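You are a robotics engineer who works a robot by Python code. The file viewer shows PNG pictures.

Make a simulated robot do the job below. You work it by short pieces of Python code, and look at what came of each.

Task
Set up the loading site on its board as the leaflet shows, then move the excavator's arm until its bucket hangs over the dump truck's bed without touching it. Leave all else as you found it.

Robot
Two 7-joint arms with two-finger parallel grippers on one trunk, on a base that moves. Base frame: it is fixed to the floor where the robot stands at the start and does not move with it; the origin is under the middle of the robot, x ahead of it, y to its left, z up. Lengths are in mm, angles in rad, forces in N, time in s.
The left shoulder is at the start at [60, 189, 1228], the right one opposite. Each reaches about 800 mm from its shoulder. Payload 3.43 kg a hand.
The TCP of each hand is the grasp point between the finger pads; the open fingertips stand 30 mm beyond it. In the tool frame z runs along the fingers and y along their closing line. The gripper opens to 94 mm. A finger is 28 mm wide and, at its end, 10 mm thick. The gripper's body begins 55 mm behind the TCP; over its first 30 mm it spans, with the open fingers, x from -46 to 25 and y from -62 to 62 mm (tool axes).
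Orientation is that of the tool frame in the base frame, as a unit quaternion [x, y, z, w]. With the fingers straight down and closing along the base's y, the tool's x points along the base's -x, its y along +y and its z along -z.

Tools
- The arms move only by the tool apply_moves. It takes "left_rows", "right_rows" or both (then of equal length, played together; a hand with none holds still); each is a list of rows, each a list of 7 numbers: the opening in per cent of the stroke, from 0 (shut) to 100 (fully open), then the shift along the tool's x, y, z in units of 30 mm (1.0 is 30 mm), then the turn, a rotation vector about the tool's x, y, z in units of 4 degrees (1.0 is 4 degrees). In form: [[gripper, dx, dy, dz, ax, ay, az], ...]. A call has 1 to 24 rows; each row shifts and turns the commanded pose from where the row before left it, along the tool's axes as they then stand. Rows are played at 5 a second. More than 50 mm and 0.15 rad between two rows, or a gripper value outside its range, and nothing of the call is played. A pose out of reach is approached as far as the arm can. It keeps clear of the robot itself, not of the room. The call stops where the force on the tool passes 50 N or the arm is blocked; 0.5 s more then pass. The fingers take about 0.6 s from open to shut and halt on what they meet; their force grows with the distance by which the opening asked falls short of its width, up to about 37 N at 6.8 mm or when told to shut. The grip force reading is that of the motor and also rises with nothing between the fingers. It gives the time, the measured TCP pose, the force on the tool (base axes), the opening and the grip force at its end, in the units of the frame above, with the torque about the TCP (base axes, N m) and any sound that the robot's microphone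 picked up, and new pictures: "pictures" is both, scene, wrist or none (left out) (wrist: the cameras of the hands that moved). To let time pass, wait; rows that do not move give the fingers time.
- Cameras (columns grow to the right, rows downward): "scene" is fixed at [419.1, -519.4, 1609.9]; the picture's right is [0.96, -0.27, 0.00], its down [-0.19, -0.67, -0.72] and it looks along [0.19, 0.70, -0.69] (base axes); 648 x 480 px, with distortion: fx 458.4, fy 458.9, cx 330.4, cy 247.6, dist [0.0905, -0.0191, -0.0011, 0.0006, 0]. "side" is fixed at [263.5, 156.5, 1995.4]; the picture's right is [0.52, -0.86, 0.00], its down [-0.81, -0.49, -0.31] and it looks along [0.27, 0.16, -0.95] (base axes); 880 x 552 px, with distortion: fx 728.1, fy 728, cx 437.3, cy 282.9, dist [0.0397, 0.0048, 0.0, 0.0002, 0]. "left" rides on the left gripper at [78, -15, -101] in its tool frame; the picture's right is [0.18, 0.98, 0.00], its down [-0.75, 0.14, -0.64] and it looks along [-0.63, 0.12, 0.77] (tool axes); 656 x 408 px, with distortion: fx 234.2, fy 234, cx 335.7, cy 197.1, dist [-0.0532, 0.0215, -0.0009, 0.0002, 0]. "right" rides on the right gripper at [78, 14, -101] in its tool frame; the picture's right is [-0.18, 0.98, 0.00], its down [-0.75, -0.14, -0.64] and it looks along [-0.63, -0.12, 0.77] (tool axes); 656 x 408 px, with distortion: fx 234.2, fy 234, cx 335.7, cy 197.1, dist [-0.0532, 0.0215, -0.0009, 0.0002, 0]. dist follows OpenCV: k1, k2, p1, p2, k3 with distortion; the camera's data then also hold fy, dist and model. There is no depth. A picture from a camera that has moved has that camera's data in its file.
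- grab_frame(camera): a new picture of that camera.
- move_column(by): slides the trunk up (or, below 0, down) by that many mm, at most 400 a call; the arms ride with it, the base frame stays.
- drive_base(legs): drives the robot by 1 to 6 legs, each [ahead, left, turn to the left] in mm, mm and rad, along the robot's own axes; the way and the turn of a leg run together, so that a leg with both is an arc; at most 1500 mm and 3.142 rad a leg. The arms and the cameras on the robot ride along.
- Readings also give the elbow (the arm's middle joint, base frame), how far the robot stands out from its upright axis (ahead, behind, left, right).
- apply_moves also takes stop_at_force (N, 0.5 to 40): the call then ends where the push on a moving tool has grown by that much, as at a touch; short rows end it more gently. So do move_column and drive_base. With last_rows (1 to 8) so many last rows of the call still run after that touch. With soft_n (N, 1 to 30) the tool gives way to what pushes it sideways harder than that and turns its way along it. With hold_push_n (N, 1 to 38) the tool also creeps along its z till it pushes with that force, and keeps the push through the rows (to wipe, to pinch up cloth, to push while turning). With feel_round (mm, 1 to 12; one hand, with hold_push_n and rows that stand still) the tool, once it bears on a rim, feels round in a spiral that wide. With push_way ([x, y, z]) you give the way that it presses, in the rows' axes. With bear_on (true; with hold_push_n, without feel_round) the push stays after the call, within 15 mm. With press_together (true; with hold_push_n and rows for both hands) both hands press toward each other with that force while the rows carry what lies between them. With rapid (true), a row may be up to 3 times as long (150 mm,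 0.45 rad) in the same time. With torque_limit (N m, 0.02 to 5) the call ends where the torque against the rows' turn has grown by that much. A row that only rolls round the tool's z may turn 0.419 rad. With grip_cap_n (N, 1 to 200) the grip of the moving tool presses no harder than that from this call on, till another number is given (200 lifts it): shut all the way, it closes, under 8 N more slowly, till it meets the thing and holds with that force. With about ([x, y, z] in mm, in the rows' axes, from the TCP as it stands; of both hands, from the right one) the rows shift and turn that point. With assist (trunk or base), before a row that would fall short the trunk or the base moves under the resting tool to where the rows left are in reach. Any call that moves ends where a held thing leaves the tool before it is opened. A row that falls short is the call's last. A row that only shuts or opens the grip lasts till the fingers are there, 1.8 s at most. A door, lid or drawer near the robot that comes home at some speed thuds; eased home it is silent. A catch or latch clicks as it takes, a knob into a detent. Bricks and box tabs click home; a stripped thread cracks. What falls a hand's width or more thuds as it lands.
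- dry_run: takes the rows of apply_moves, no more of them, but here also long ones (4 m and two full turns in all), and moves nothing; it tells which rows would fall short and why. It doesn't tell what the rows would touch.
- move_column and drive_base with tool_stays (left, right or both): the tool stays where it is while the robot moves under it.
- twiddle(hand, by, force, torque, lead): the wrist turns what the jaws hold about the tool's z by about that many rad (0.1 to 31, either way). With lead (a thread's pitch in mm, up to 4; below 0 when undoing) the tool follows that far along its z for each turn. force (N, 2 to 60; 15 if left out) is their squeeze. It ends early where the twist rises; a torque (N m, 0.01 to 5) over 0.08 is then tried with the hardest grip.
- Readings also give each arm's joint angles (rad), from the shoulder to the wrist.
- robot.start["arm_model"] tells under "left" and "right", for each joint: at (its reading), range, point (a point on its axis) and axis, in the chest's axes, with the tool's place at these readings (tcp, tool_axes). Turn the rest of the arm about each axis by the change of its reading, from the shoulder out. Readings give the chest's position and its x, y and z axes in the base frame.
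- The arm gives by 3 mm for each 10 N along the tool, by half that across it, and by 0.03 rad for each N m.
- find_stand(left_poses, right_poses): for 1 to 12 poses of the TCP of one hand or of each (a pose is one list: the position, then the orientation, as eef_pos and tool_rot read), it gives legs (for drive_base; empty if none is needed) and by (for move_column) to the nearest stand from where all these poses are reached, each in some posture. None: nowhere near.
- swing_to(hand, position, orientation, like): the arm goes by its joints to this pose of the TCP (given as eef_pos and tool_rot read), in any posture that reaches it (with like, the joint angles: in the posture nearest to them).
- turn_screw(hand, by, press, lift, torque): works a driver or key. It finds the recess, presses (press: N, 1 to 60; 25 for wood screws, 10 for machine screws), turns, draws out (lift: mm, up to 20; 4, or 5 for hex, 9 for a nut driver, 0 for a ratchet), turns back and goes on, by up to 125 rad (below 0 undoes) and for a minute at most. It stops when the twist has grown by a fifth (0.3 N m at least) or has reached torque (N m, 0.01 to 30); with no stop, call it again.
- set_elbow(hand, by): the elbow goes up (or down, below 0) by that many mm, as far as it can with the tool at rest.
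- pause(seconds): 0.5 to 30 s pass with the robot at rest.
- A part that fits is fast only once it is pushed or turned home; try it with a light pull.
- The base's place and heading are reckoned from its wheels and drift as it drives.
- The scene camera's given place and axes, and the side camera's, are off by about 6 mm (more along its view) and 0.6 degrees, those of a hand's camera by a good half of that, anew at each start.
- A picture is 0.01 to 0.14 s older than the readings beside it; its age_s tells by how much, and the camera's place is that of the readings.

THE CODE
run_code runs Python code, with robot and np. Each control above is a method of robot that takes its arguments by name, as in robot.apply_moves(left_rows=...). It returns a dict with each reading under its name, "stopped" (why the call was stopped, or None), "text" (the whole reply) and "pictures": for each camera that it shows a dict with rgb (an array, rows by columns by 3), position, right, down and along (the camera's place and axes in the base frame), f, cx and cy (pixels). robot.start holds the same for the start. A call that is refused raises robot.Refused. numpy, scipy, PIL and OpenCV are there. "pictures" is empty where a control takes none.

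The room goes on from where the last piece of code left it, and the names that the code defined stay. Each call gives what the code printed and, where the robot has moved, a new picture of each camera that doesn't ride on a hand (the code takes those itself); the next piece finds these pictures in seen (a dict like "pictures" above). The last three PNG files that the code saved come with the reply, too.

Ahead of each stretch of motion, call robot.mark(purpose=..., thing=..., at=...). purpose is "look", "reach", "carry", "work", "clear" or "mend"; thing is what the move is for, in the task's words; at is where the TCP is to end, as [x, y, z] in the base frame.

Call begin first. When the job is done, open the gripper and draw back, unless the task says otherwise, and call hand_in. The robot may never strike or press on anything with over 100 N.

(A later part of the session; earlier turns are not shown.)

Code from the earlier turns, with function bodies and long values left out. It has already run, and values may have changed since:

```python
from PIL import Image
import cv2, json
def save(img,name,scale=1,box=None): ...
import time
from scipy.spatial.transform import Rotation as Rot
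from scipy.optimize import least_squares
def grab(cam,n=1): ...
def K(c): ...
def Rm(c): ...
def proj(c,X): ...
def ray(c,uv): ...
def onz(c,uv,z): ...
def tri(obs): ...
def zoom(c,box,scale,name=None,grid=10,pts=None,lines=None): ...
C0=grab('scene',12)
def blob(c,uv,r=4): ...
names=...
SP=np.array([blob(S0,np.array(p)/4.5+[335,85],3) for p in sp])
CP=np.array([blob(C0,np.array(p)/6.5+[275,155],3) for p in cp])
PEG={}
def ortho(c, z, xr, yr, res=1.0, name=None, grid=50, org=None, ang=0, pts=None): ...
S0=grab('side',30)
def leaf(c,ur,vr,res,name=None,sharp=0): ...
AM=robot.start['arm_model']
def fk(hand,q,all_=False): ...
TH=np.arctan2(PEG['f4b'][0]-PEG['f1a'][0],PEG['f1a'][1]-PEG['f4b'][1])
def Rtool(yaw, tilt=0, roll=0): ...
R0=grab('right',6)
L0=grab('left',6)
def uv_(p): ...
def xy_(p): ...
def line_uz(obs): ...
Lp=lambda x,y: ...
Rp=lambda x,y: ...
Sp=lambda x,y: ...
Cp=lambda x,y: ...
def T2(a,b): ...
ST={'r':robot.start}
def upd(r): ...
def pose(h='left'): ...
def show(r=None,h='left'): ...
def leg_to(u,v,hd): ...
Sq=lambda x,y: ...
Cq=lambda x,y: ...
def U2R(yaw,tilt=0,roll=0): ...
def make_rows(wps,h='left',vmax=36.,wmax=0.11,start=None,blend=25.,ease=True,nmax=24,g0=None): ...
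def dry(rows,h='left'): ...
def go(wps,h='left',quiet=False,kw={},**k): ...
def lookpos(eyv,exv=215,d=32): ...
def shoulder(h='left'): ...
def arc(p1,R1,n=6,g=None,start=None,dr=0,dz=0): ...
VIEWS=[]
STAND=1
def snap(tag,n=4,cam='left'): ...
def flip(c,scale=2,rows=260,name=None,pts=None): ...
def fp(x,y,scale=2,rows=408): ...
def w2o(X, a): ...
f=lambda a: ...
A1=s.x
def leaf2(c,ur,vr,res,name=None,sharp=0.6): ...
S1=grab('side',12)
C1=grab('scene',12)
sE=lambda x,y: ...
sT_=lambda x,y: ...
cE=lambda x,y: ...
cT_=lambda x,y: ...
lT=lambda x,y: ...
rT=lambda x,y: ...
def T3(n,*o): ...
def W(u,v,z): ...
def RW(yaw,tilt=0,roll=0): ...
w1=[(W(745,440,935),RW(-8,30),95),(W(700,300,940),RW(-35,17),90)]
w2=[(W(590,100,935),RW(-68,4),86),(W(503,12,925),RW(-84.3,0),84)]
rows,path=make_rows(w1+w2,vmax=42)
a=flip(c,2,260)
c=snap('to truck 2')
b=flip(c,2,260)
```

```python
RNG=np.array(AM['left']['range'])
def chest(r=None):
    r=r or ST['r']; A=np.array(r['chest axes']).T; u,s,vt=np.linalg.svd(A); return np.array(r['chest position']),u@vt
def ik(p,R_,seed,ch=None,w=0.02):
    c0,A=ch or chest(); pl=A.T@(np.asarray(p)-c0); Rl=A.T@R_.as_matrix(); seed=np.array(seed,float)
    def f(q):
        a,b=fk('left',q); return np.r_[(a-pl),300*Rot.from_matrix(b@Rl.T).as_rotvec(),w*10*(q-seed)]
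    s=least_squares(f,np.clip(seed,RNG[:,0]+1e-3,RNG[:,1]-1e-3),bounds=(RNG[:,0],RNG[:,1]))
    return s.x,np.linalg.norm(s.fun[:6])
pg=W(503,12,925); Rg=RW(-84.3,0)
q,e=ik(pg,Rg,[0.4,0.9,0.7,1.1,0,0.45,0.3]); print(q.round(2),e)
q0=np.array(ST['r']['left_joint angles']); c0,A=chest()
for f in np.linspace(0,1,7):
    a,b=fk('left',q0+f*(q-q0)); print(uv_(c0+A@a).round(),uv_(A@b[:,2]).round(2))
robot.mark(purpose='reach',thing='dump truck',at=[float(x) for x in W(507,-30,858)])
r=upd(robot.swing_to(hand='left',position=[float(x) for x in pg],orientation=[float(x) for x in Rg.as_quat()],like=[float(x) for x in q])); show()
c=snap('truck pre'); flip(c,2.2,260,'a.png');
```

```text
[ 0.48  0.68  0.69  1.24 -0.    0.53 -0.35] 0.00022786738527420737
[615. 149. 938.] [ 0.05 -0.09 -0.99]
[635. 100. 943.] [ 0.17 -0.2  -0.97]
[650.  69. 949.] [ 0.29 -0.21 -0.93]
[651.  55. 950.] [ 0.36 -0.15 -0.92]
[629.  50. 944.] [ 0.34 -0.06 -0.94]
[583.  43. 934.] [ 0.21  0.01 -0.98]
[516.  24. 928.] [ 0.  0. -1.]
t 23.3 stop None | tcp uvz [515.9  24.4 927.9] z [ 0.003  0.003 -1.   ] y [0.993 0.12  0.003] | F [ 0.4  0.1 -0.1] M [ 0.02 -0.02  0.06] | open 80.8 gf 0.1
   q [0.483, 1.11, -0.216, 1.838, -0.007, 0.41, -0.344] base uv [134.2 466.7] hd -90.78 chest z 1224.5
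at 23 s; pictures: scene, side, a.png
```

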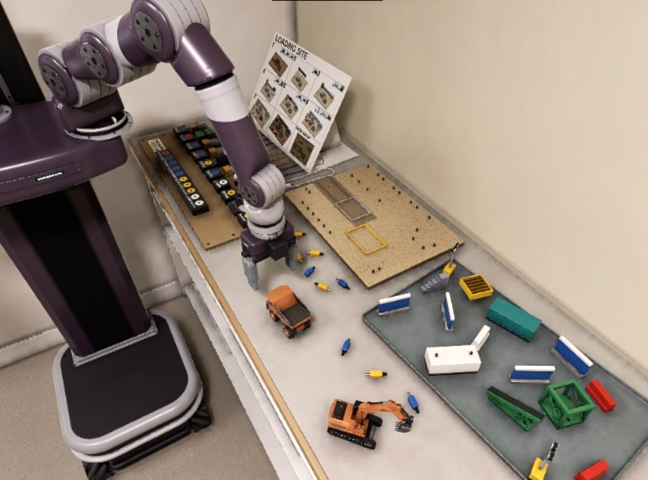

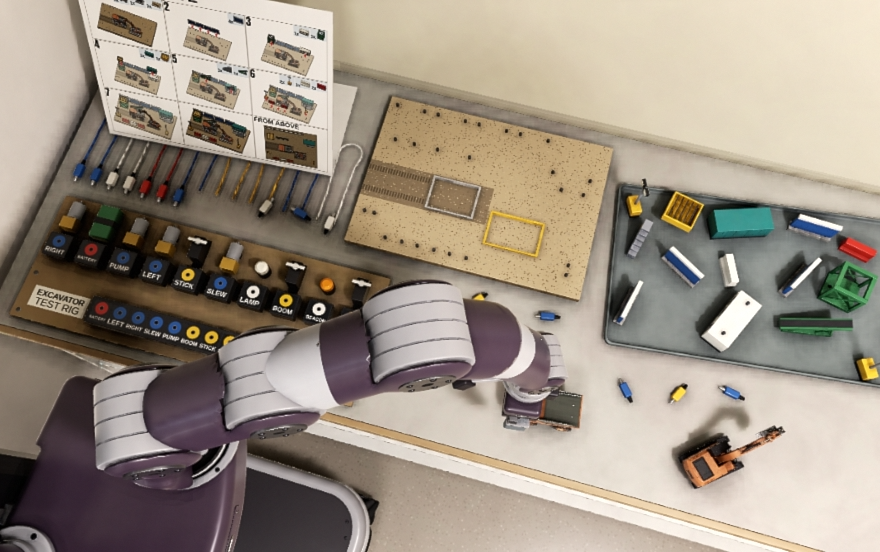

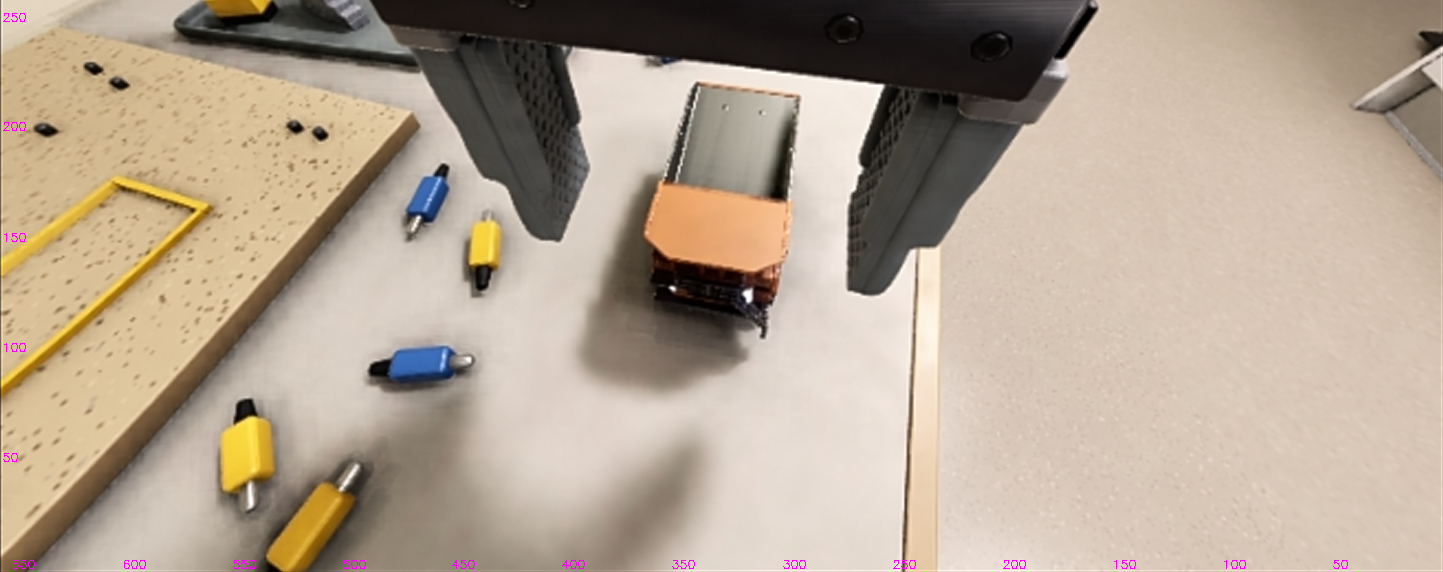

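```python
import copy
# nominal camera in the tool frame
Ms=[Rot.from_matrix(v['Rt'].as_matrix().T@Rm(v).T) for v in VIEWS]
RCT=Rot.concatenate(Ms).mean(); PCT=np.mean([v['Rt'].inv().apply(v['position']-v['tcp']) for v in VIEWS],0)
print(RCT.as_matrix().T.round(4),PCT.round(2),[np.round(v['Rt'].inv().apply(v['position']-v['tcp'])-PCT,1) for v in VIEWS])
ZB=810.   # board top in the board frame (u,v,z)
PB={k:np.r_[uv_(PEG[k])[:2],ZB+3] for k in PEG}
PB['l1a']=np.array([766.,338,ZB+3]); PB['l1b']=np.array([766.,320,ZB+3])
ORG=np.array([855.,150.,ZB])
def standT(a):  # board frame -> odometry frame:  X = Rs (B-ORG) + ts
    return Rot.from_euler('z',TH)*Rot.from_rotvec(a[3:6]), xy_(ORG+a[:3])
CAL={'he':np.zeros(6),'st':{1:np.r_[uv_(w2o(xy_(ORG),A1))-ORG,0,0,A1[2]]},'dv':{},'fix':{'side':np.zeros(6),'scene':np.zeros(6)},'zp':3.0,'intr':np.zeros(3)}
def camB(c,cal=None,dev=True):
    cal=cal or CAL; o=dict(c); Rc=Rot.from_matrix(Rm(c).T); p=np.array(c['position'],float)
    if 'fixed' in c:
        a=cal['fix'][c['fixed']]; Rz=Rot.from_euler('z',-TH); p=Rz.apply(p)+a[:3]; Rc=Rz*Rc*Rot.from_rotvec(a[3:])
    else:
        he=cal['he']; p=p+Rc.apply(he[:3]); Rc=Rc*Rot.from_rotvec(he[3:])
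        Rs,ts=standT(cal['st'][c['stand']]); p=Rs.inv().apply(p-ts)+ORG; Rc=Rs.inv()*Rc
        if dev and c['id'] in cal['dv']:
            d=cal['dv'][c['id']]; p=p+d[:3]; Rc=Rot.from_rotvec(d[3:])*Rc
        k=cal['intr']; o['f']=c['f']*(1+k[0]); o['fy']=c['fy']*(1+k[0]); o['cx']=c['cx']+k[1]; o['cy']=c['cy']+k[2]
    M=Rc.as_matrix().T; o['position']=p; o['right'],o['down'],o['along']=M; return o
for i,v in enumerate(VIEWS): v['id']=i
S0['fixed']='side'; C0['fixed']='scene'; S0['id']='S0'; C0['id']='C0'
S0['pegs']={n:blob(S0,p,3) for n,p in zip(names,SP)}; C0['pegs']={n:p for n,p in zip(names,CP) if not n.startswith('l1')}
def handmask(c):
    m=np.ones((408,656),np.uint8)
    if 'fixed' in c: return np.ones(c['rgb'].shape[:2],np.uint8)
    cv2.fillPoly(m,[np.array([(145,195),(200,195),(495,233),(507,260),(520,305),(578,408),(60,408),(150,280),(128,255)])],0)
    h=c['open']/2
    for s in (-1,1):
        P=np.array([[x,s*y,z] for x in (-17,17) for (y,z) in ((h-3,33),(h+13,33),(h+22,-5),(h+26,-55),(h-3,-55))],float)
        cc=dict(c); cc['position']=PCT; cc['right'],cc['down'],cc['along']=RCT.as_matrix().T
        cv2.fillConvexPoly(m,cv2.convexHull(proj(cc,P).astype(np.int32)),0)
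    return m
def findpegs(c,tol=5,keys=None):
    cb=camB(c); m=cv2.erode(handmask(c),np.ones((7,7))); out={}
    for k in (keys or PB):
        p=proj(cb,PB[k]); d=np.linalg.norm(PB[k]-cb['position'])
        if (PB[k]-cb['position'])@cb['along']/d<0.5: continue
        rr=int(np.ceil(np.abs(proj(cb,PB[k]+np.array([[3.5,0,3],[-3.5,0,-3],[0,3.5,3],[0,-3.5,-3],[3.5,0,-3],[0,3.5,-3]]))-p).max()))+2
        if not(rr+tol+1<p[0]<655-rr-tol-1 and rr+tol+1<p[1]<407-rr-tol-1) or not m[int(p[1]),int(p[0])]: continue
        x0,y0=int(p[0])-rr-tol,int(p[1])-rr-tol; sub=c['f32'][y0:y0+2*(rr+tol)+1,x0:x0+2*(rr+tol)+1]
        g=cv2.resize(sub[...,0],None,fx=4,fy=4,interpolation=cv2.INTER_CUBIC); bg=np.percentile(g,70)
        if bg<110: continue
        n,lab,stt,cen=cv2.connectedComponentsWithStats((g<0.56*bg).astype(np.uint8))
        best=None
        for j in range(1,n):
            cj=(cen[j]+0.5)/4-0.5+[x0,y0]; x,y,w_,h_,ar=stt[j]
            if x==0 or y==0 or x+w_==g.shape[1] or y+h_==g.shape[0]: continue
            if np.linalg.norm(cj-p)<tol and ar/16>0.45*(234*5.5/d)**2 and (best is None or ar>best[0]):
                mm=cv2.moments(cv2.convexHull(np.argwhere(lab==j)[:,::-1].astype(np.float32))); cj=(np.array([mm['m10'],mm['m01']])/mm['m00']+0.5)/4-0.5+[x0,y0]
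                best=(ar,cj)
        if best: out[k]=best[1]
    return out
BV=[VIEWS[i] for i in (0,4,5,6)]
ims=[]
for v in BV:
    v['pegs']=findpegs(v,9); cb=camB(v); print(v['tag'],{k:(p-proj(cb,PB[k])).round(1).tolist() for k,p in v['pegs'].items()})
```

```text
[[ 1.840e-01  9.829e-01  3.000e-04]
 [-7.539e-01  1.413e-01 -6.416e-01]
 [-6.307e-01  1.178e-01  7.670e-01]] [  78.22  -14.42 -101.25] [array([-0.2,  0.2, -0.6]), array([ 0.5, -0.4, -1.2]), array([0. , 1.2, 1.1]), array([ 0.4, -0.4,  0.4]), array([-0.6,  0.6, -0.3]), array([ 0.5, -0.2,  0.3]), array([-0.7, -1. ,  0.4])]
over board {'f1a': [-0.6, 0.4], 'f1b': [-0.1, 0.5], 'f2a': [0.2, 0.4], 'f2b': [-0.1, 0.2], 'f3a': [0.3, 0.3], 'f3b': [-0.2, 0.0], 'tw_a': [0.1, 0.9], 'tw_b': [0.5, 1.0], 'cv_a': [0.2, 0.6], 'cv_b': [0.1, 0.2], 'of_a': [-0.1, -0.1], 'of_b': [-0.2, -0.1], 'st_a': [0.2, 0.3], 'st_b': [-0.0, 0.1]}
to truck 1 {'cv_a': [-0.2, -0.9], 'l1a': [1.9, -1.0], 'l1b': [2.0, -1.0], 'b1a': [0.9, -0.9], 'b1b': [0.8, -0.6], 'b2a': [0.7, -0.6], 'l2b': [-0.9, -0.6]}
to truck 2 {'f2a': [-0.8, -2.2], 'f2b': [-1.1, -2.0], 'f3a': [-0.7, -1.9], 'f3b': [-1.2, -2.0], 'cv_a': [-1.1, -2.1], 'cv_b': [-1.1, -2.2], 'b1a': [-0.5, -2.7], 'b1b': [-0.3, -2.8], 'b2a': [0.5, -2.8], 'b2b': [0.0, -2.3], 'b3a': [0.3, -2.2]}
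truck pre {'of_b': [-3.0, -2.6], 'st_b': [-2.6, -2.5], 'l2a': [-1.9, -2.4], 'l2b': [-2.0, -2.4]}
at 23 s; pictures: none, as the robot has not moved
```

```python
def snap(tag,n=4,cam='left'):
    last=None
    for i in range(6):
        p=robot.grab_frame(camera=cam)['pictures'][cam]
        if last is not None and np.allclose(p['position'],last,atol=0.05): break
        last=p['position']
    c=grab(cam,n); p,R_=pose(); c.update(tag=tag,tcp=p,Rt=R_,stand=STAND,open=ST['r']['left_opening'],q=ST['r']['left_joint angles'],base=ST['r']['robot x, y, heading'],id=len(VIEWS)); VIEWS.append(c); return c
RES=0.5; U0,U1,V0,V1=700,1010,-65,365
gu=np.arange(U0,U1,RES); gv=np.arange(V0,V1,RES); GU,GV=np.meshgrid(gu,gv,indexing='ij'); GRID=np.stack([GU,GV,np.full_like(GU,ZB)],-1)
def boardortho(c):
    cb=camB(c); uv=proj(cb,GRID).astype(np.float32); d=GRID-cb['position']; dist=np.linalg.norm(d,axis=-1); cs=(d@cb['along'])/dist
    uv[cs<0.48]=-100
    col=cv2.remap(c['f32'],uv[...,0],uv[...,1],cv2.INTER_CUBIC); m=cv2.remap(handmask(c),uv[...,0],uv[...,1],cv2.INTER_NEAREST)
    m[(uv[...,0]<2)|(uv[...,1]<2)|(uv[...,0]>c['rgb'].shape[1]-3)|(uv[...,1]>c['rgb'].shape[0]-3)]=0
    sm=cv2.GaussianBlur(col,(0,0),3); s_=sm.sum(2)+1e-3; rg=(sm[...,0]-sm[...,2])/s_
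    m[(rg<0.06)|(rg>0.27)|(sm[...,0]<70)|(sm[...,1]<0.68*sm[...,0])]=0
    m[(GU<707)|(GU>1002)|(GV<-57)|(GV>356)]=0
    # hide pegs and frames
    hid=np.zeros_like(m)
    def gp(P,z):
        P=np.array([P[0],P[1],ZB+z]); o=cb['position']; Q=o+(P-o)*(ZB-o[2])/(P[2]-o[2]); return (int((Q[1]-V0)/RES),int((Q[0]-U0)/RES))
    for k in PB: cv2.line(hid,gp(PB[k],0),gp(PB[k],7),1,22)
    for (uc,vc,hu,hv) in ((831.8,194.9,30.3,42.5),(792.3,74.4,30.3,47)):
        for z in (0,3,6): cv2.polylines(hid,[np.array([gp((uc+a*hu,vc+b*hv),z) for a,b in ((1,1),(1,-1),(-1,-1),(-1,1))])],True,1,18)
    m[hid>0]=0
    g=np.log(np.clip(col[...,1],5,None)); 
    J0=np.linalg.norm(np.gradient(uv,axis=0),axis=-1); J1=np.linalg.norm(np.gradient(uv,axis=1),axis=-1)
    a,b=np.gradient(uv,axis=0),np.gradient(uv,axis=1); det=np.abs(a[...,0]*b[...,1]-a[...,1]*b[...,0]); fr=J0**2+J1**2
    smin=np.sqrt(np.clip(fr/2-np.sqrt(np.clip(fr*fr/4-det*det,0,None)),1e-9,None))
    mf=m.astype(np.float32); hp=g-cv2.GaussianBlur(g*mf,(0,0),7)/(cv2.GaussianBlur(mf,(0,0),7)+1e-4)
    hp=cv2.GaussianBlur(np.clip(hp,-0.5,0.3)*mf,(0,0),1.0)
    return dict(hp=hp.astype(np.float32),m=m,mmpx=RES/smin,cb=cb,col=col)
HP=24
def match(A,B,i,j,S=8):
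    if i-HP-S<0 or j-HP-S<0 or i+HP+S>=len(gu) or j+HP+S>=len(gv): return None
    if A['m'][i-HP:i+HP+1,j-HP:j+HP+1].mean()<0.72 or B['m'][i-HP:i+HP+1,j-HP:j+HP+1].mean()<0.72: return None
    t=A['hp'][i-HP:i+HP+1,j-HP:j+HP+1]; s=B['hp'][i-HP-S:i+HP+S+1,j-HP-S:j+HP+S+1]
    n=cv2.matchTemplate(s,t,cv2.TM_CCOEFF_NORMED); y,x=np.unravel_index(n.argmax(),n.shape)
    if y in (0,2*S) or x in (0,2*S) or n[y,x]<0.45: return None
    p=n[y-1:y+2,x-1:x+2]; g=np.array([p[2,1]-p[0,1],p[1,2]-p[1,0]])/2
    H=np.array([[p[2,1]+p[0,1]-2*p[1,1],(p[2,2]+p[0,0]-p[0,2]-p[2,0])/4],[0,p[1,2]+p[1,0]-2*p[1,1]]]); H[1,0]=H[0,1]
    d=-np.linalg.solve(H,g)
    if np.abs(d).max()>1.2: return None
    return (np.array([y,x])-S+d)*RES,n[y,x]
PATCH=[(i,j) for i in range(40,len(gu)-32,32) for j in range(40,len(gv)-32,32) if not (800<gu[i]<865 and gv[j]>225)]
def tracks(views,S=10):
    O={v['id']:boardortho(v) for v in views}; T=[]
    for i,j in PATCH:
        cand=[(O[v['id']]['mmpx'][i,j],v['id']) for v in views if O[v['id']]['m'][i-HP:i+HP+1,j-HP:j+HP+1].mean()>=0.72 and O[v['id']]['mmpx'][i,j]<2.3]
        cand.sort(key=lambda x:x[0])
        for _,ref in cand[:3]:
            X=np.array([gu[i],gv[j],ZB]); ob=[(ref,proj(O[ref]['cb'],X))]
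            for _,k in cand:
                if k==ref: continue
                m=match(O[ref],O[k],i,j,S)
                if m: ob.append((k,proj(O[k]['cb'],X+np.r_[m[0],0])))
            if len(ob)>1: T.append(dict(ij=(i,j),X=X,ob=ob)); break
    return T,O
def BA(views,T,sd_p=0.6,sd_r=0.002,verbose=True,fit_intr=False):
    global CAL
    hv=[v for v in views if 'fixed' not in v]; sts=sorted({v['stand'] for v in hv}); ids={v['id']:n for n,v in enumerate(views)}
    pk=list(PB); ob=[]
    for n,t in enumerate(T):
        for k,p in t['ob']: ob.append((ids[k],n,p[0],p[1]))
    for v in views:
        for k,p in v.get('pegs',{}).items(): ob.append((ids[v['id']],len(T)+pk.index(k),p[0],p[1]))
    ob=np.array(ob); vi=ob[:,0].astype(int); li=ob[:,1].astype(int); px=ob[:,2:]; NL=len(T)+len(pk)
    nrm=np.zeros((len(ob),3))
    for n,v in enumerate(views):
        s=vi==n
        if s.any(): nrm[s]=ray(v,px[s])@Rm(v).T
    nrm/=nrm[:,2:]; fs=np.array([v['f'] for v in views])[vi]; ish=np.array(['fixed' not in v for v in views])[vi]
    P0=np.array([PB[k][:2] for k in pk])
    def unpack(x):
        c=dict(CAL); c['he']=x[:6]; c['zp']=x[6]; c['intr']=x[7:10]; c['fix']={'side':x[10:16],'scene':x[16:22]}; c['st']=dict(CAL['st']); c['dv']=dict(CAL['dv']); o=22
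        for s in sts: c['st'][s]=x[o:o+6]; o+=6
        for v in hv: c['dv'][v['id']]=x[o:o+6]; o+=6
        return c
    x0=np.concatenate([CAL['he'],[CAL['zp']],CAL['intr'],CAL['fix']['side'],CAL['fix']['scene']]+[CAL['st'][s] for s in sts]+[CAL['dv'].get(v['id'],np.zeros(6)) for v in hv])
    out={}
    def f(x):
        c=unpack(x); cb=[camB(v,c) for v in views]
        Pc=np.array([b['position'] for b in cb])[vi]; M=np.array([[b['right'],b['down'],b['along']] for b in cb])[vi]
        nn=nrm.copy(); k=c['intr']; nn[ish,0]=(nrm[ish,0]-k[1]/234)/(1+k[0]); nn[ish,1]=(nrm[ish,1]-k[2]/234)/(1+k[0])
        d=np.einsum('ni,nij->nj',nn,M); z=np.where(li>=len(T),ZB+c['zp'],ZB); t=(z-Pc[:,2])/d[:,2]; X=Pc+t[:,None]*d
        J=(M[:,:2,:2]-nn[:,:2,None]*M[:,2:3,:2])*(fs/t)[:,None,None]
        Wt=np.einsum('nki,nkj->nij',J,J); A=np.zeros((NL,2,2)); b=np.zeros((NL,2)); np.add.at(A,li,Wt); np.add.at(b,li,np.einsum('nij,nj->ni',Wt,X[:,:2]))
        L=np.linalg.solve(A+1e-12*np.eye(2),b[...,None])[...,0]; e=np.einsum('nij,nj->ni',J,X[:,:2]-L[li]); out['L']=L; out['e']=e
        en=np.linalg.norm(e,axis=1,keepdims=True)/0.2; er=e/0.2*np.sqrt(np.log1p((en/2)**2+1e-12)*4)/(en+1e-9)
        D=L[len(T):]-P0; Pc0=P0-P0.mean(0); gauge=[D[:,0].mean()*10,D[:,1].mean()*10,(Pc0[:,0]*D[:,1]-Pc0[:,1]*D[:,0]).sum()/(Pc0**2).sum()*3000]
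        pr=[c['he'][:3]/3,c['he'][3:]/0.006,[(c['zp']-3)/1.],c['intr']/(np.array([0.004,1,1]) if fit_intr else np.array([1e-5,1e-3,1e-3]))]
        for s in ('side','scene'): pr+=[c['fix'][s][:3]/10,c['fix'][s][3:]/0.015]
        for s in sts: pr+=[c['st'][s][3:5]/0.002,[(c['st'][s][2]-c['st'][sts[0]][2])/0.7]]
        for v in hv: pr+=[c['dv'][v['id']][:3]/sd_p,c['dv'][v['id']][3:]/sd_r]
        return np.concatenate([er.ravel(),gauge]+pr)
    s=least_squares(f,x0,x_scale='jac',max_nfev=25); f(s.x); CAL=unpack(s.x)
    for n,k in enumerate(pk): PB[k]=np.r_[out['L'][len(T)+n],ZB+CAL['zp']]
    if verbose:
        cov=np.linalg.pinv(s.jac.T@s.jac); sd=np.sqrt(np.diag(cov))
        print('he',CAL['he'][:3].round(2),np.degrees(CAL['he'][3:]).round(3),'sd',sd[:3].round(2),np.degrees(sd[3:6]).round(3),'zp',round(CAL['zp'],2),'intr',CAL['intr'].round(4))
        for s_ in sts: print('stand',s_,CAL['st'][s_][:3].round(1),np.degrees(CAL['st'][s_][3:]).round(2))
        for n,v in enumerate(views):
            e=np.linalg.norm(out['e'][vi==n],axis=1); d=CAL['dv'].get(v['id']) if 'fixed' not in v else CAL['fix'][v['fixed']]
            print(' ',v['id'],v.get('tag'),len(e),'med',np.median(e).round(2) if len(e) else None,'dev',d[:3].round(2),np.degrees(d[3:]).round(2))
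    return out
t=time.time()
ALL=[S0,C0]+BV
o=BA(ALL,[]); 
T,O=tracks(ALL); print(len(T)); o=BA(ALL,T)
for v in BV: v['pegs']=findpegs(v,4)
T,O=tracks(ALL,5); print(len(T)); o=BA(ALL,T)
print({k:p[:2].round(1).tolist() for k,p in PB.items()}, time.time()-t)
```

```text
he [ 1.06  0.53 -1.83] [-0.007  0.144  0.173] sd [1.76 2.13 1.84] [0.155 0.185 0.147] zp 3.02 intr [ 0. -0. -0.]
stand 1 [10.7 22.   2.7] [-0.01 -0.    0.89]
  S0 None 26 med 0.08 dev [-3.05 -2.7   1.58] [-0.01 -0.11 -0.17]
  C0 None 24 med 0.09 dev [-4.   -0.42 -3.73] [ 0.19  0.28 -0.37]
  0 over board 14 med 0.05 dev [-0.2  -0.02 -0.1 ] [-0.02  0.04  0.01]
  4 to truck 1 7 med 0.13 dev [ 0.19  0.08 -0.08] [ 0.05 -0.07  0.04]
  5 to truck 2 11 med 0.1 dev [ 0.01 -0.1   0.23] [-0.02  0.03 -0.02]
  6 truck pre 4 med 0.02 dev [ 0.    0.04 -0.05] [ 0.01  0.   -0.02]
247
he [ 1.27  0.88 -2.24] [-0.173  0.133  0.156] sd [1.6  2.02 1.66] [0.113 0.171 0.141] zp 2.8 intr [ 0. -0. -0.]
stand 1 [11.4 21.6  3.9] [ 0.   -0.01  0.92]
  S0 None 273 med 0.05 dev [-3.94 -6.21  1.98] [ 0.05 -0.24 -0.17]
  C0 None 24 med 0.08 dev [-4.91 -1.55 -3.59] [ 0.21  0.28 -0.38]
  0 over board 164 med 0.04 dev [-0.24  0.17 -0.39] [-0.03  0.01 -0.02]
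  4 to truck 1 62 med 0.03 dev [ 0.26 -0.02  0.13] [ 0.08 -0.05  0.02]
  5 to truck 2 94 med 0.04 dev [ 0.06 -0.18  0.04] [-0.02 -0.    0.01]
  6 truck pre 62 med 0.03 dev [-0.08  0.03  0.23] [-0.    0.02 -0.  ]
244
he [ 1.27  0.93 -2.24] [-0.171  0.132  0.153] sd [1.6  2.01 1.66] [0.113 0.171 0.14 ] zp 2.8 intr [ 0. -0. -0.]
stand 1 [11.4 21.6  3.9] [ 0.   -0.02  0.92]
  S0 None 270 med 0.05 dev [-3.74 -6.32  2.3 ] [ 0.04 -0.25 -0.16]
  C0 None 24 med 0.08 dev [-4.8  -1.7  -3.63] [ 0.22  0.28 -0.38]
  0 over board 162 med 0.04 dev [-0.25  0.18 -0.41] [-0.03  0.01 -0.03]
  4 to truck 1 63 med 0.03 dev [ 0.28 -0.03  0.15] [ 0.08 -0.04  0.02]
  5 to truck 2 93 med 0.04 dev [ 0.05 -0.17  0.05] [-0.02 -0.    0.01]
  6 truck pre 61 med 0.03 dev [-0.08  0.02  0.22] [-0.    0.02 -0.  ]
{'f1a': [985.8, 342.9], 'f1b': [985.9, 290.9], 'f2a': [986.2, 265.0], 'f2b': [986.1, 212.8], 'f3a': [986.0, 186.7], 'f3b': [986.0, 134.7], 'f4a': [986.2, 108.5], 'f4b': [985.9, 56.7], 'tw_a': [916.0, 327.0], 'tw_b': [916.0, 290.9], 'cv_a': [916.1, 246.9], 'cv_b': [916.1, 186.8], 'of_a': [926.2, 34.5], 'of_b': [926.3, -33.5], 'st_a': [896.2, 12.6], 'st_b': [896.3, -27.5], 'l1a': [766.1, 339.9], 'l1b': [765.9, 321.9], 'b1a': [726.1, 290.1], 'b1b': [726.0, 259.7], 'b2a': [726.1, 232.0], 'b2b': [726.1, 201.7], 'b3a': [726.1, 173.8], 'b3b': [725.9, 143.4], 'l2a': [759.3, -29.7], 'l2b': [741.3, -29.7]} 10.578341722488403
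at 23 s; pictures: none, as the robot has not moved
```

```python
PCT=np.array([78.,-14.6,-101.])
def camT(c=None,he=None):
    he=CAL['he'] if he is None else he
    o=dict(c or VIEWS[0]); o['position']=PCT+RCT.apply(he[:3]); o['right'],o['down'],o['along']=(RCT*Rot.from_rotvec(he[3:])).as_matrix().T; return o
def fingerlines(c,he=None):
    h=c['open']/2; L=[]
    for s in (-1,1):
        L.append(proj(camT(c,he),np.array([[14,s*h,-40],[14,s*h,30],[-14,s*h,30],[-14,s*h,-40]])))
        L.append(proj(camT(c,he),np.array([[14,s*h,30],[14,s*(h+10),30]])))
    return L
def gam(c,g=0.6):
    return (255*(c['f32']/255)**g).astype(np.uint8)
v=VIEWS[0]
a=zoom(gam(v),(215,110,285,225),9,grid=10,lines=fingerlines(v)); b=zoom(gam(v),(385,135,470,250),9,grid=10,lines=fingerlines(v))
Image.fromarray(np.hstack([a,b])).save('a.png')
v=VIEWS[6]
zoom(gam(v),(170,100,510,290),4.2,'b.png',grid=20,lines=fingerlines(v));
```

```text
at 23 s; pictures: a.png, b.png
```

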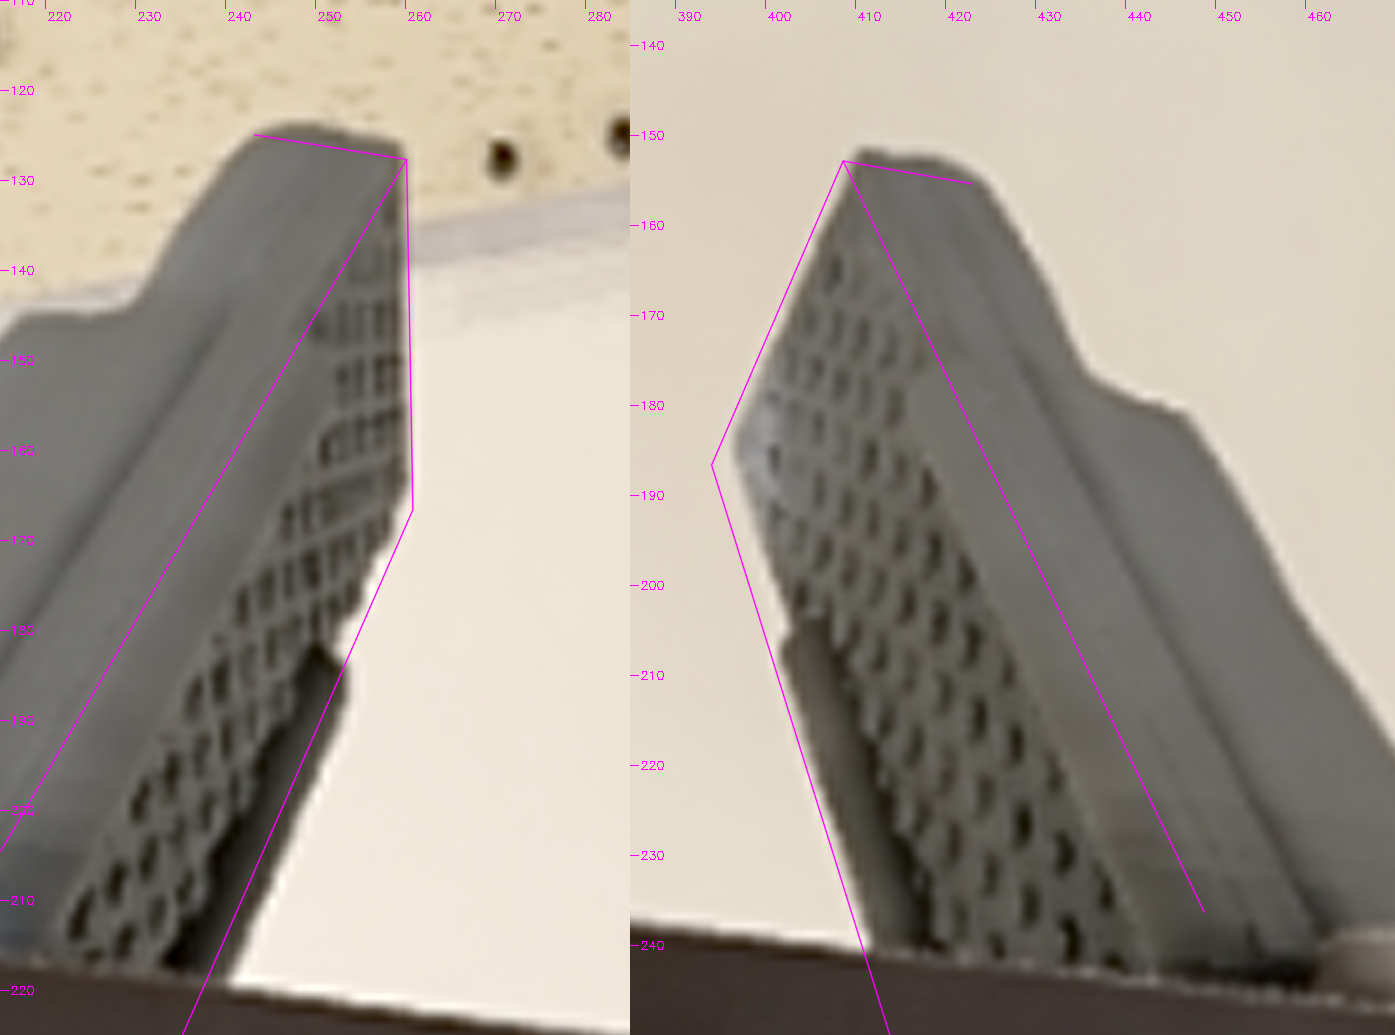

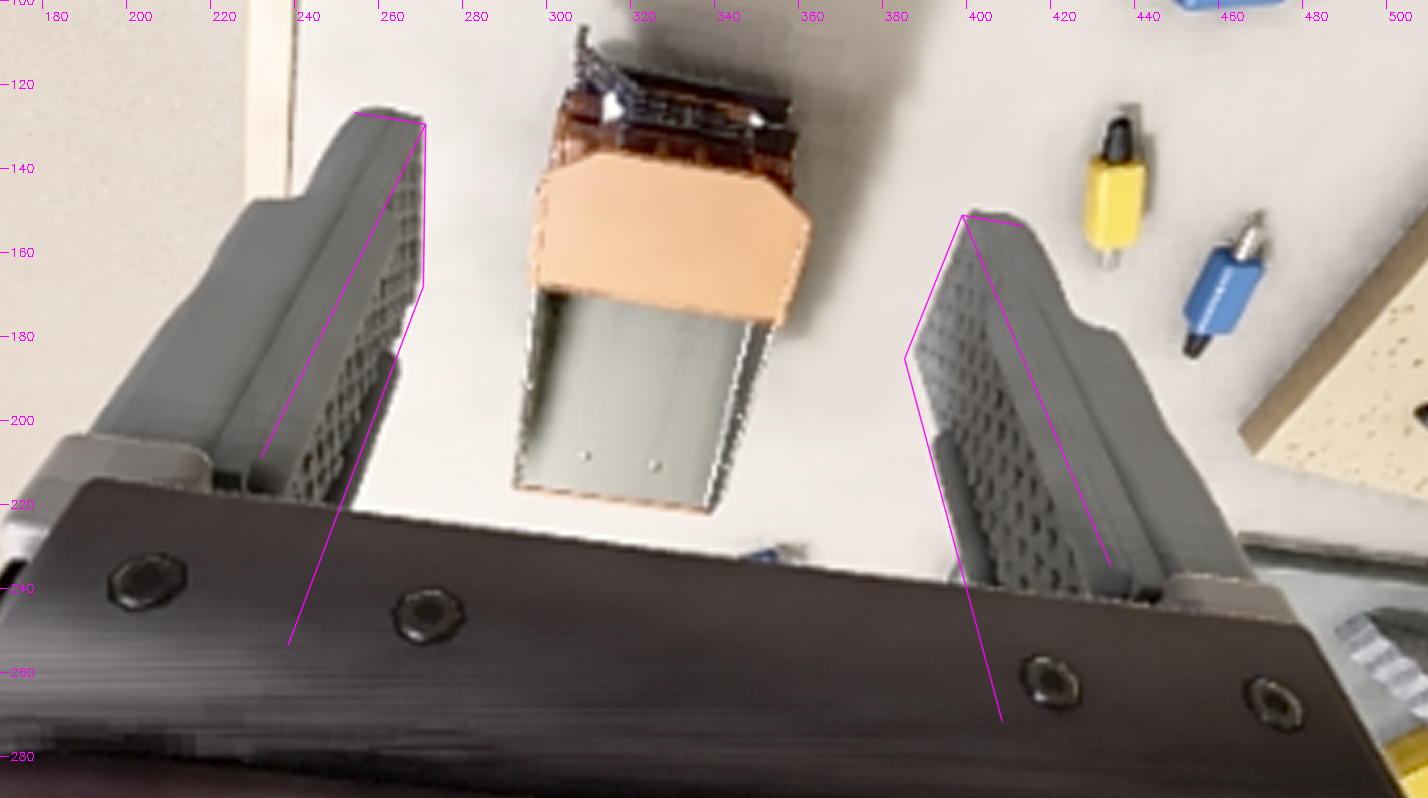

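```python
import inspect
TIPS=np.array([[14,47,30],[-14,47,30],[14,-47,30],[-14,-47,30.]]); TIPOBS=np.array([331.6,156.6])
def BA(views,T,sd_p=0.4,sd_r=0.0012,verbose=True,fit_intr=False):
    global CAL
    hv=[v for v in views if 'fixed' not in v]; sts=sorted({v['stand'] for v in hv}); ids={v['id']:n for n,v in enumerate(views)}
    pk=list(PB); ob=[]
    for n,t in enumerate(T):
        for k,p in t['ob']: ob.append((ids[k],n,p[0],p[1]))
    for v in views:
        for k,p in v.get('pegs',{}).items(): ob.append((ids[v['id']],len(T)+pk.index(k),p[0],p[1]))
    ob=np.array(ob); vi=ob[:,0].astype(int); li=ob[:,1].astype(int); px=ob[:,2:]; NL=len(T)+len(pk)
    nrm=np.zeros((len(ob),3))
    for n,v in enumerate(views):
        s=vi==n
        if s.any(): nrm[s]=ray(v,px[s])@Rm(v).T
    nrm/=nrm[:,2:]; fs=np.array([v['f'] for v in views])[vi]; ish=np.array(['fixed' not in v for v in views])[vi]
    P0=np.array([PB[k][:2] for k in pk])
    def unpack(x):
        c=dict(CAL); c['he']=x[:6]; c['zp']=x[6]; c['intr']=x[7:10]; c['fix']={'side':x[10:16],'scene':x[16:22]}; c['st']=dict(CAL['st']); c['dv']=dict(CAL['dv']); o=22
        for s in sts: c['st'][s]=x[o:o+6]; o+=6
        for v in hv: c['dv'][v['id']]=x[o:o+6]; o+=6
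        return c
    x0=np.concatenate([CAL['he'],[CAL['zp']],CAL['intr'],CAL['fix']['side'],CAL['fix']['scene']]+[CAL['st'][s] for s in sts]+[CAL['dv'].get(v['id'],np.zeros(6)) for v in hv])
    out={}
    def f(x):
        c=unpack(x); cb=[camB(v,c) for v in views]
        Pc=np.array([b['position'] for b in cb])[vi]; M=np.array([[b['right'],b['down'],b['along']] for b in cb])[vi]
        nn=nrm.copy(); k=c['intr']; nn[ish,0]=(nrm[ish,0]-k[1]/234)/(1+k[0]); nn[ish,1]=(nrm[ish,1]-k[2]/234)/(1+k[0])
        d=np.einsum('ni,nij->nj',nn,M); z=np.where(li>=len(T),ZB+c['zp'],ZB); t=(z-Pc[:,2])/d[:,2]; X=Pc+t[:,None]*d
        J=(M[:,:2,:2]-nn[:,:2,None]*M[:,2:3,:2])*(fs/t)[:,None,None]
        Wt=np.einsum('nki,nkj->nij',J,J); A=np.zeros((NL,2,2)); b=np.zeros((NL,2)); np.add.at(A,li,Wt); np.add.at(b,li,np.einsum('nij,nj->ni',Wt,X[:,:2]))
        L=np.linalg.solve(A+1e-12*np.eye(2),b[...,None])[...,0]; e=np.einsum('nij,nj->ni',J,X[:,:2]-L[li]); out['L']=L; out['e']=e
        en=np.linalg.norm(e,axis=1,keepdims=True)/0.12; er=e/0.12*np.sqrt(np.log1p((en/2)**2+1e-12)*4)/(en+1e-9)
        D=L[len(T):]-P0; Pc0=P0-P0.mean(0); gauge=[D[:,0].mean()*10,D[:,1].mean()*10,(Pc0[:,0]*D[:,1]-Pc0[:,1]*D[:,0]).sum()/(Pc0**2).sum()*3000]
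        pr=[c['he'][:3]/2.5,c['he'][3:]/0.005,[(c['zp']-3)/1.],c['intr']/(np.array([0.004,1,1]) if fit_intr else np.array([1e-5,1e-3,1e-3]))]
        pr+=[(proj(camT(None,c['he']),TIPS).mean(0)-TIPOBS)/np.array([0.25,0.6])]
        for s in ('side','scene'): pr+=[c['fix'][s][:3]/10,c['fix'][s][3:]/0.015]
        for s in sts: pr+=[c['st'][s][3:5]/0.002,[(c['st'][s][2]-c['st'][sts[0]][2])/0.7]]
        for v in hv: pr+=[c['dv'][v['id']][:3]/sd_p,c['dv'][v['id']][3:]/sd_r]
        return np.concatenate([er.ravel(),gauge]+pr)
    s=least_squares(f,x0,x_scale='jac',max_nfev=25); f(s.x); CAL=unpack(s.x)
    for n,k in enumerate(pk): PB[k]=np.r_[out['L'][len(T)+n],ZB+CAL['zp']]
    if verbose:
        cov=np.linalg.pinv(s.jac.T@s.jac); sd=np.sqrt(np.diag(cov))
        print('he',CAL['he'][:3].round(2),np.degrees(CAL['he'][3:]).round(3),'sd',sd[:3].round(2),np.degrees(sd[3:6]).round(3),'zp',round(CAL['zp'],2),'intr',CAL['intr'].round(4),'cam in tool',camT()['position'].round(2))
        for s_ in sts: print('stand',s_,CAL['st'][s_][:3].round(1),np.degrees(CAL['st'][s_][3:]).round(2))
        if verbose>1:
          for n,v in enumerate(views):
            e=np.linalg.norm(out['e'][vi==n],axis=1); d=CAL['dv'].get(v['id']) if 'fixed' not in v else CAL['fix'][v['fixed']]
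            print(' ',v['id'],v.get('tag'),len(e),'med',np.median(e).round(2) if len(e) else None,'dev',d[:3].round(2),np.degrees(d[3:]).round(2))
    return out
o=BA(ALL,T,verbose=2)
S1['fixed']='side'; C1['fixed']='scene'
def toolB(c):
    cb=camB(c); ct=camT(c); Rc=Rot.from_matrix(Rm(cb).T); Rt=Rc*Rot.from_matrix(Rm(ct).T).inv(); return cb['position']-Rt.apply(ct['position']),Rt
def TB(n,*o):
    X,e=tri([(camB(c),p) for c,p in o]); print(n,X.round(1),np.abs(e).max()); return X
v=VIEWS[6]; g=lambda x,y:np.array([170+x/4.2,100+y/4.2])
a=TB('bed rear far',(S1,sT_(1521,173)),(C1,cT_(1425,392)),(v,g(712,514)))
b=TB('bed rear near',(S1,sT_(1497,404)),(C1,cT_(1248,495)),(v,g(514,488)))
c_=TB('canopy rear far',(S1,sT_(1213,113)),(C1,cT_(1257,182)),(v,g(783,323)))
d=TB('canopy rear near',(S1,sT_(1185,340)),(C1,cT_(1084,275)),(v,g(532,286)))
h1=TB('rear hub',(S1,sT_(1373,412)),(C1,cT_(1199,532))); h2=TB('front hub',(S1,sT_(1132,374)),(C1,cT_(1081,384)))
print(toolB(v)[0],toolB(v)[1].as_matrix().round(3))
a1=ortho(camB(v),860.5,(470,550),(-110,30),0.15,grid=10); a2=ortho(camB(S1),860.5,(470,550),(-110,30),0.15,grid=10)
Image.fromarray(np.vstack([a1,a2])).save('a.png')
zoom(gam(VIEWS[5],0.5),(120,100,235,225),8,'b.png',grid=10);
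```

```text
he [ 0.79  2.13 -2.75] [-0.19   0.14   0.165] sd [0.23 0.45 0.99] [0.076 0.071 0.077] zp 2.83 intr [ 0. -0. -0.] cam in tool [  78.27  -13.84 -104.48]
stand 1 [11.7 21.   5. ] [ 0.   -0.03  0.92]
  S0 None 270 med 0.05 dev [-4.58 -6.82  3.31] [ 0.05 -0.26 -0.16]
  C0 None 24 med 0.08 dev [-5.69 -2.47 -3.08] [ 0.23  0.29 -0.38]
  0 over board 162 med 0.04 dev [-0.15  0.16 -0.38] [-0.04  0.   -0.03]
  4 to truck 1 63 med 0.03 dev [ 0.2  -0.01  0.11] [ 0.07 -0.03  0.02]
  5 to truck 2 93 med 0.04 dev [-0.04 -0.16  0.02] [-0.02 -0.01  0.02]
  6 truck pre 61 med 0.03 dev [-0.01  0.01  0.24] [ 0.    0.02 -0.  ]
bed rear far [538.5 -95.1 846.4] 0.19
bed rear near [ 486.7 -100.2  846.8] 0.33
canopy rear far [531.1 -23.9 858.5] 0.5
canopy rear near [479.7 -29.2 859.4] 0.39
rear hub [483.3 -78.5 809.4] 0.14
front hub [477.4 -23.2 811.1] 0.28
[501.2863905    8.40347367 923.33290294] [[-0.106  0.994  0.002]
 [ 0.994  0.106  0.001]
 [ 0.001  0.002 -1.   ]]
at 23 s; pictures: a.png, b.png
```

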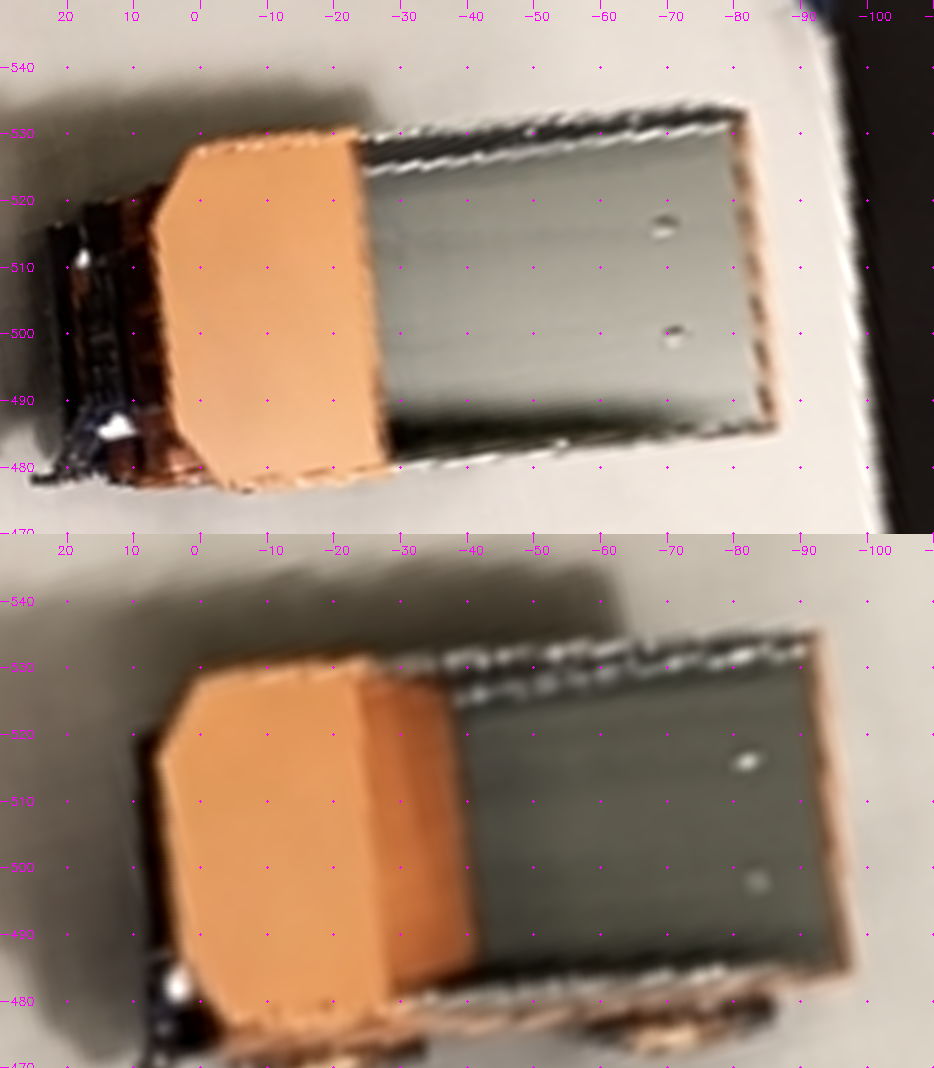

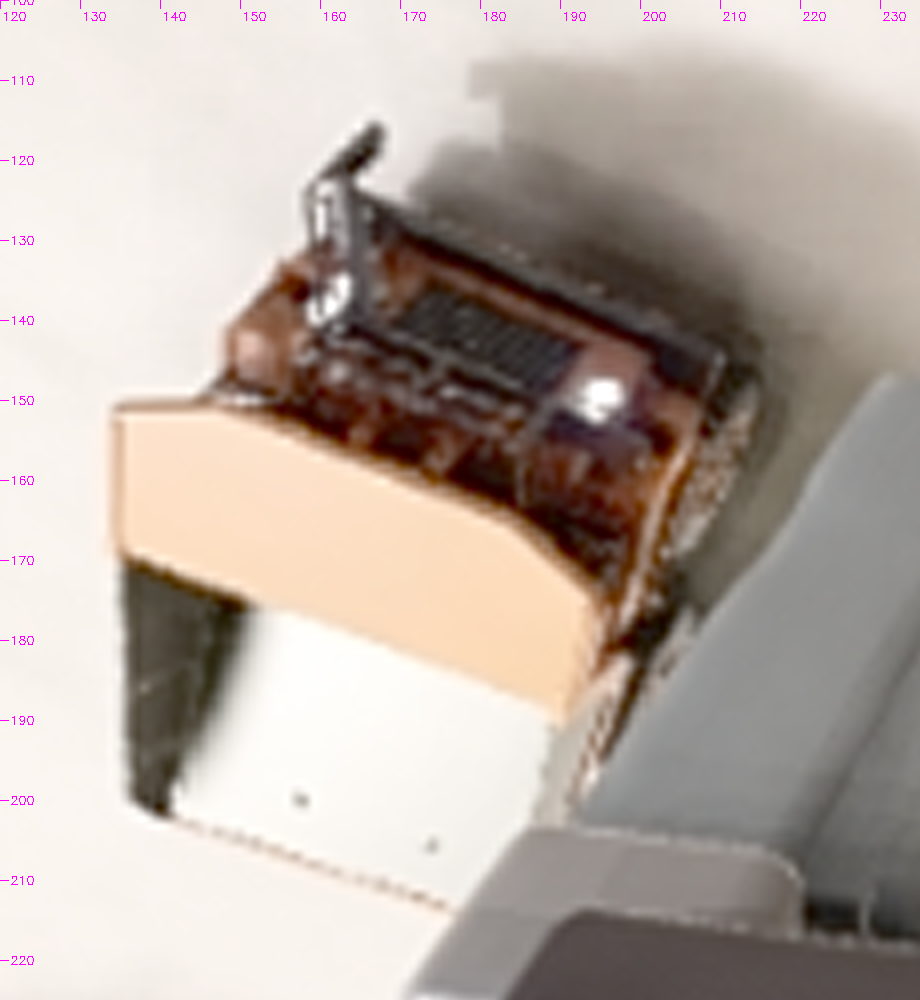

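```python
def RB(yaw,tilt=0,roll=0): return Rtool(np.radians(yaw),np.radians(tilt),np.radians(roll))
def B2O(p,st=None):
    Rs,ts=standT(CAL['st'][st or STAND]); return Rs.apply(np.asarray(p,float)-ORG)+ts
def RB2O(R_,st=None): return standT(CAL['st'][st or STAND])[0]*R_
def O2B(p,st=None):
    Rs,ts=standT(CAL['st'][st or STAND]); return Rs.inv().apply(np.asarray(p,float)-ts)+ORG
def cur():
    p=dict(robot.grab_frame(camera='left')['pictures']['left']); p['stand']=STAND; p['id']=None
    if VIEWS and VIEWS[-1]['stand']==STAND and np.allclose(p['position'],VIEWS[-1]['position'],atol=0.06): p['id']=VIEWS[-1]['id']
    return toolB(p)
def ypr(R_):
    a=(R_*Rot.from_quat([0,1,0,0]).inv()).as_euler('ZYX',degrees=True); return np.array([a[0],-a[1],a[2]]).round(2)
def stat(r=None):
    r=r or ST['r']; p,R_=cur(); Rs=standT(CAL['st'][STAND])[0]
    print('t',r['t'],'stop',r['stopped'],'| B',p.round(1),'ypr',ypr(R_),'| F',Rs.inv().apply(r['left_contact_force']).round(1),'M',Rs.inv().apply(r['left_moment']).round(2),'| open',r['left_opening'],'gf',r['left_grip_force'],'| q',np.round(r['left_joint angles'],2))
    extra=[l for l in r['text'].split('\n') if not l.startswith(('t:','left_','right_','trunk travel','robot x','stands out','chest ','left joints allow'))]
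    if extra: print('   ',extra)
    return p,R_
def mark(purpose,thing,at): robot.mark(purpose=purpose,thing=thing,at=[round(float(x),1) for x in B2O(at)])
class Short(Exception): pass
def check(rows):
    if len(rows)>24:   # merge pairs of rows for the dry run
        out=[]
        for i in range(0,len(rows),2):
            pr=rows[i:i+2]; d=np.zeros(3); R_=Rot.identity()
            for r_ in pr: d=d+R_.apply(r_[1:4]); R_=R_*Rot.from_rotvec(np.radians(4*np.array(r_[4:])))
            out.append([pr[-1][0]]+[float(x) for x in d]+[float(x) for x in np.degrees(R_.as_rotvec())/4])
        return check(out)
    return robot.dry_run(left_rows=rows)['text']
def gb(wps,kw={},extra=[],test=False,force=False,**k):
    rows,path=make_rows(wps,start=cur(),**k); rows=rows+extra
    t=check(rows)
    if test: print(len(rows),'rows:',t); return rows,path
    if 'every row is in reach' not in t and not force: raise Short(t)
    for i in range(0,len(rows),24):
        r=upd(robot.apply_moves(left_rows=rows[i:i+24],**kw)); ST['gleft']=rows[i:i+24][-1][0]
        if r['stopped']: break
    p,R_=stat(r); print('    rows',len(rows),'miss',(p-path[-1][0]).round(1),np.degrees((R_*path[-1][1].inv()).as_rotvec()).round(2))
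    return r
def grip(g,n=1,**kw):
    r=upd(robot.apply_moves(left_rows=[[g,0,0,0,0,0,0]]*n,**kw)); ST['gleft']=g; stat(r); return r
ST['gleft']=86
Rg=RB(-84.2); pg=np.array([506.0,-31.2,857])
mark('reach','dump truck',pg)
r=gb([(pg+[-0.5,5,42],Rg,80),(pg,Rg,80)],vmax=22,blend=14)
c=snap('truck at'); flip(c,2.2,260,'a.png');
```

```text
t 25.0 stop None | B [507.2 -32.4 856.7] ypr [-84.31   0.16  -0.17] | F [-0.5  0.5  0. ] M [-0.    0.03 -0.02] | open 75.0 gf 0.0 | q [ 0.46  1.35 -0.21  1.54  0.01  0.46 -0.34]
    rows 6 miss [ 1.2 -1.2 -0.3] [-0.17  0.15 -0.11]
at 25 s; pictures: scene, side, a.png
```

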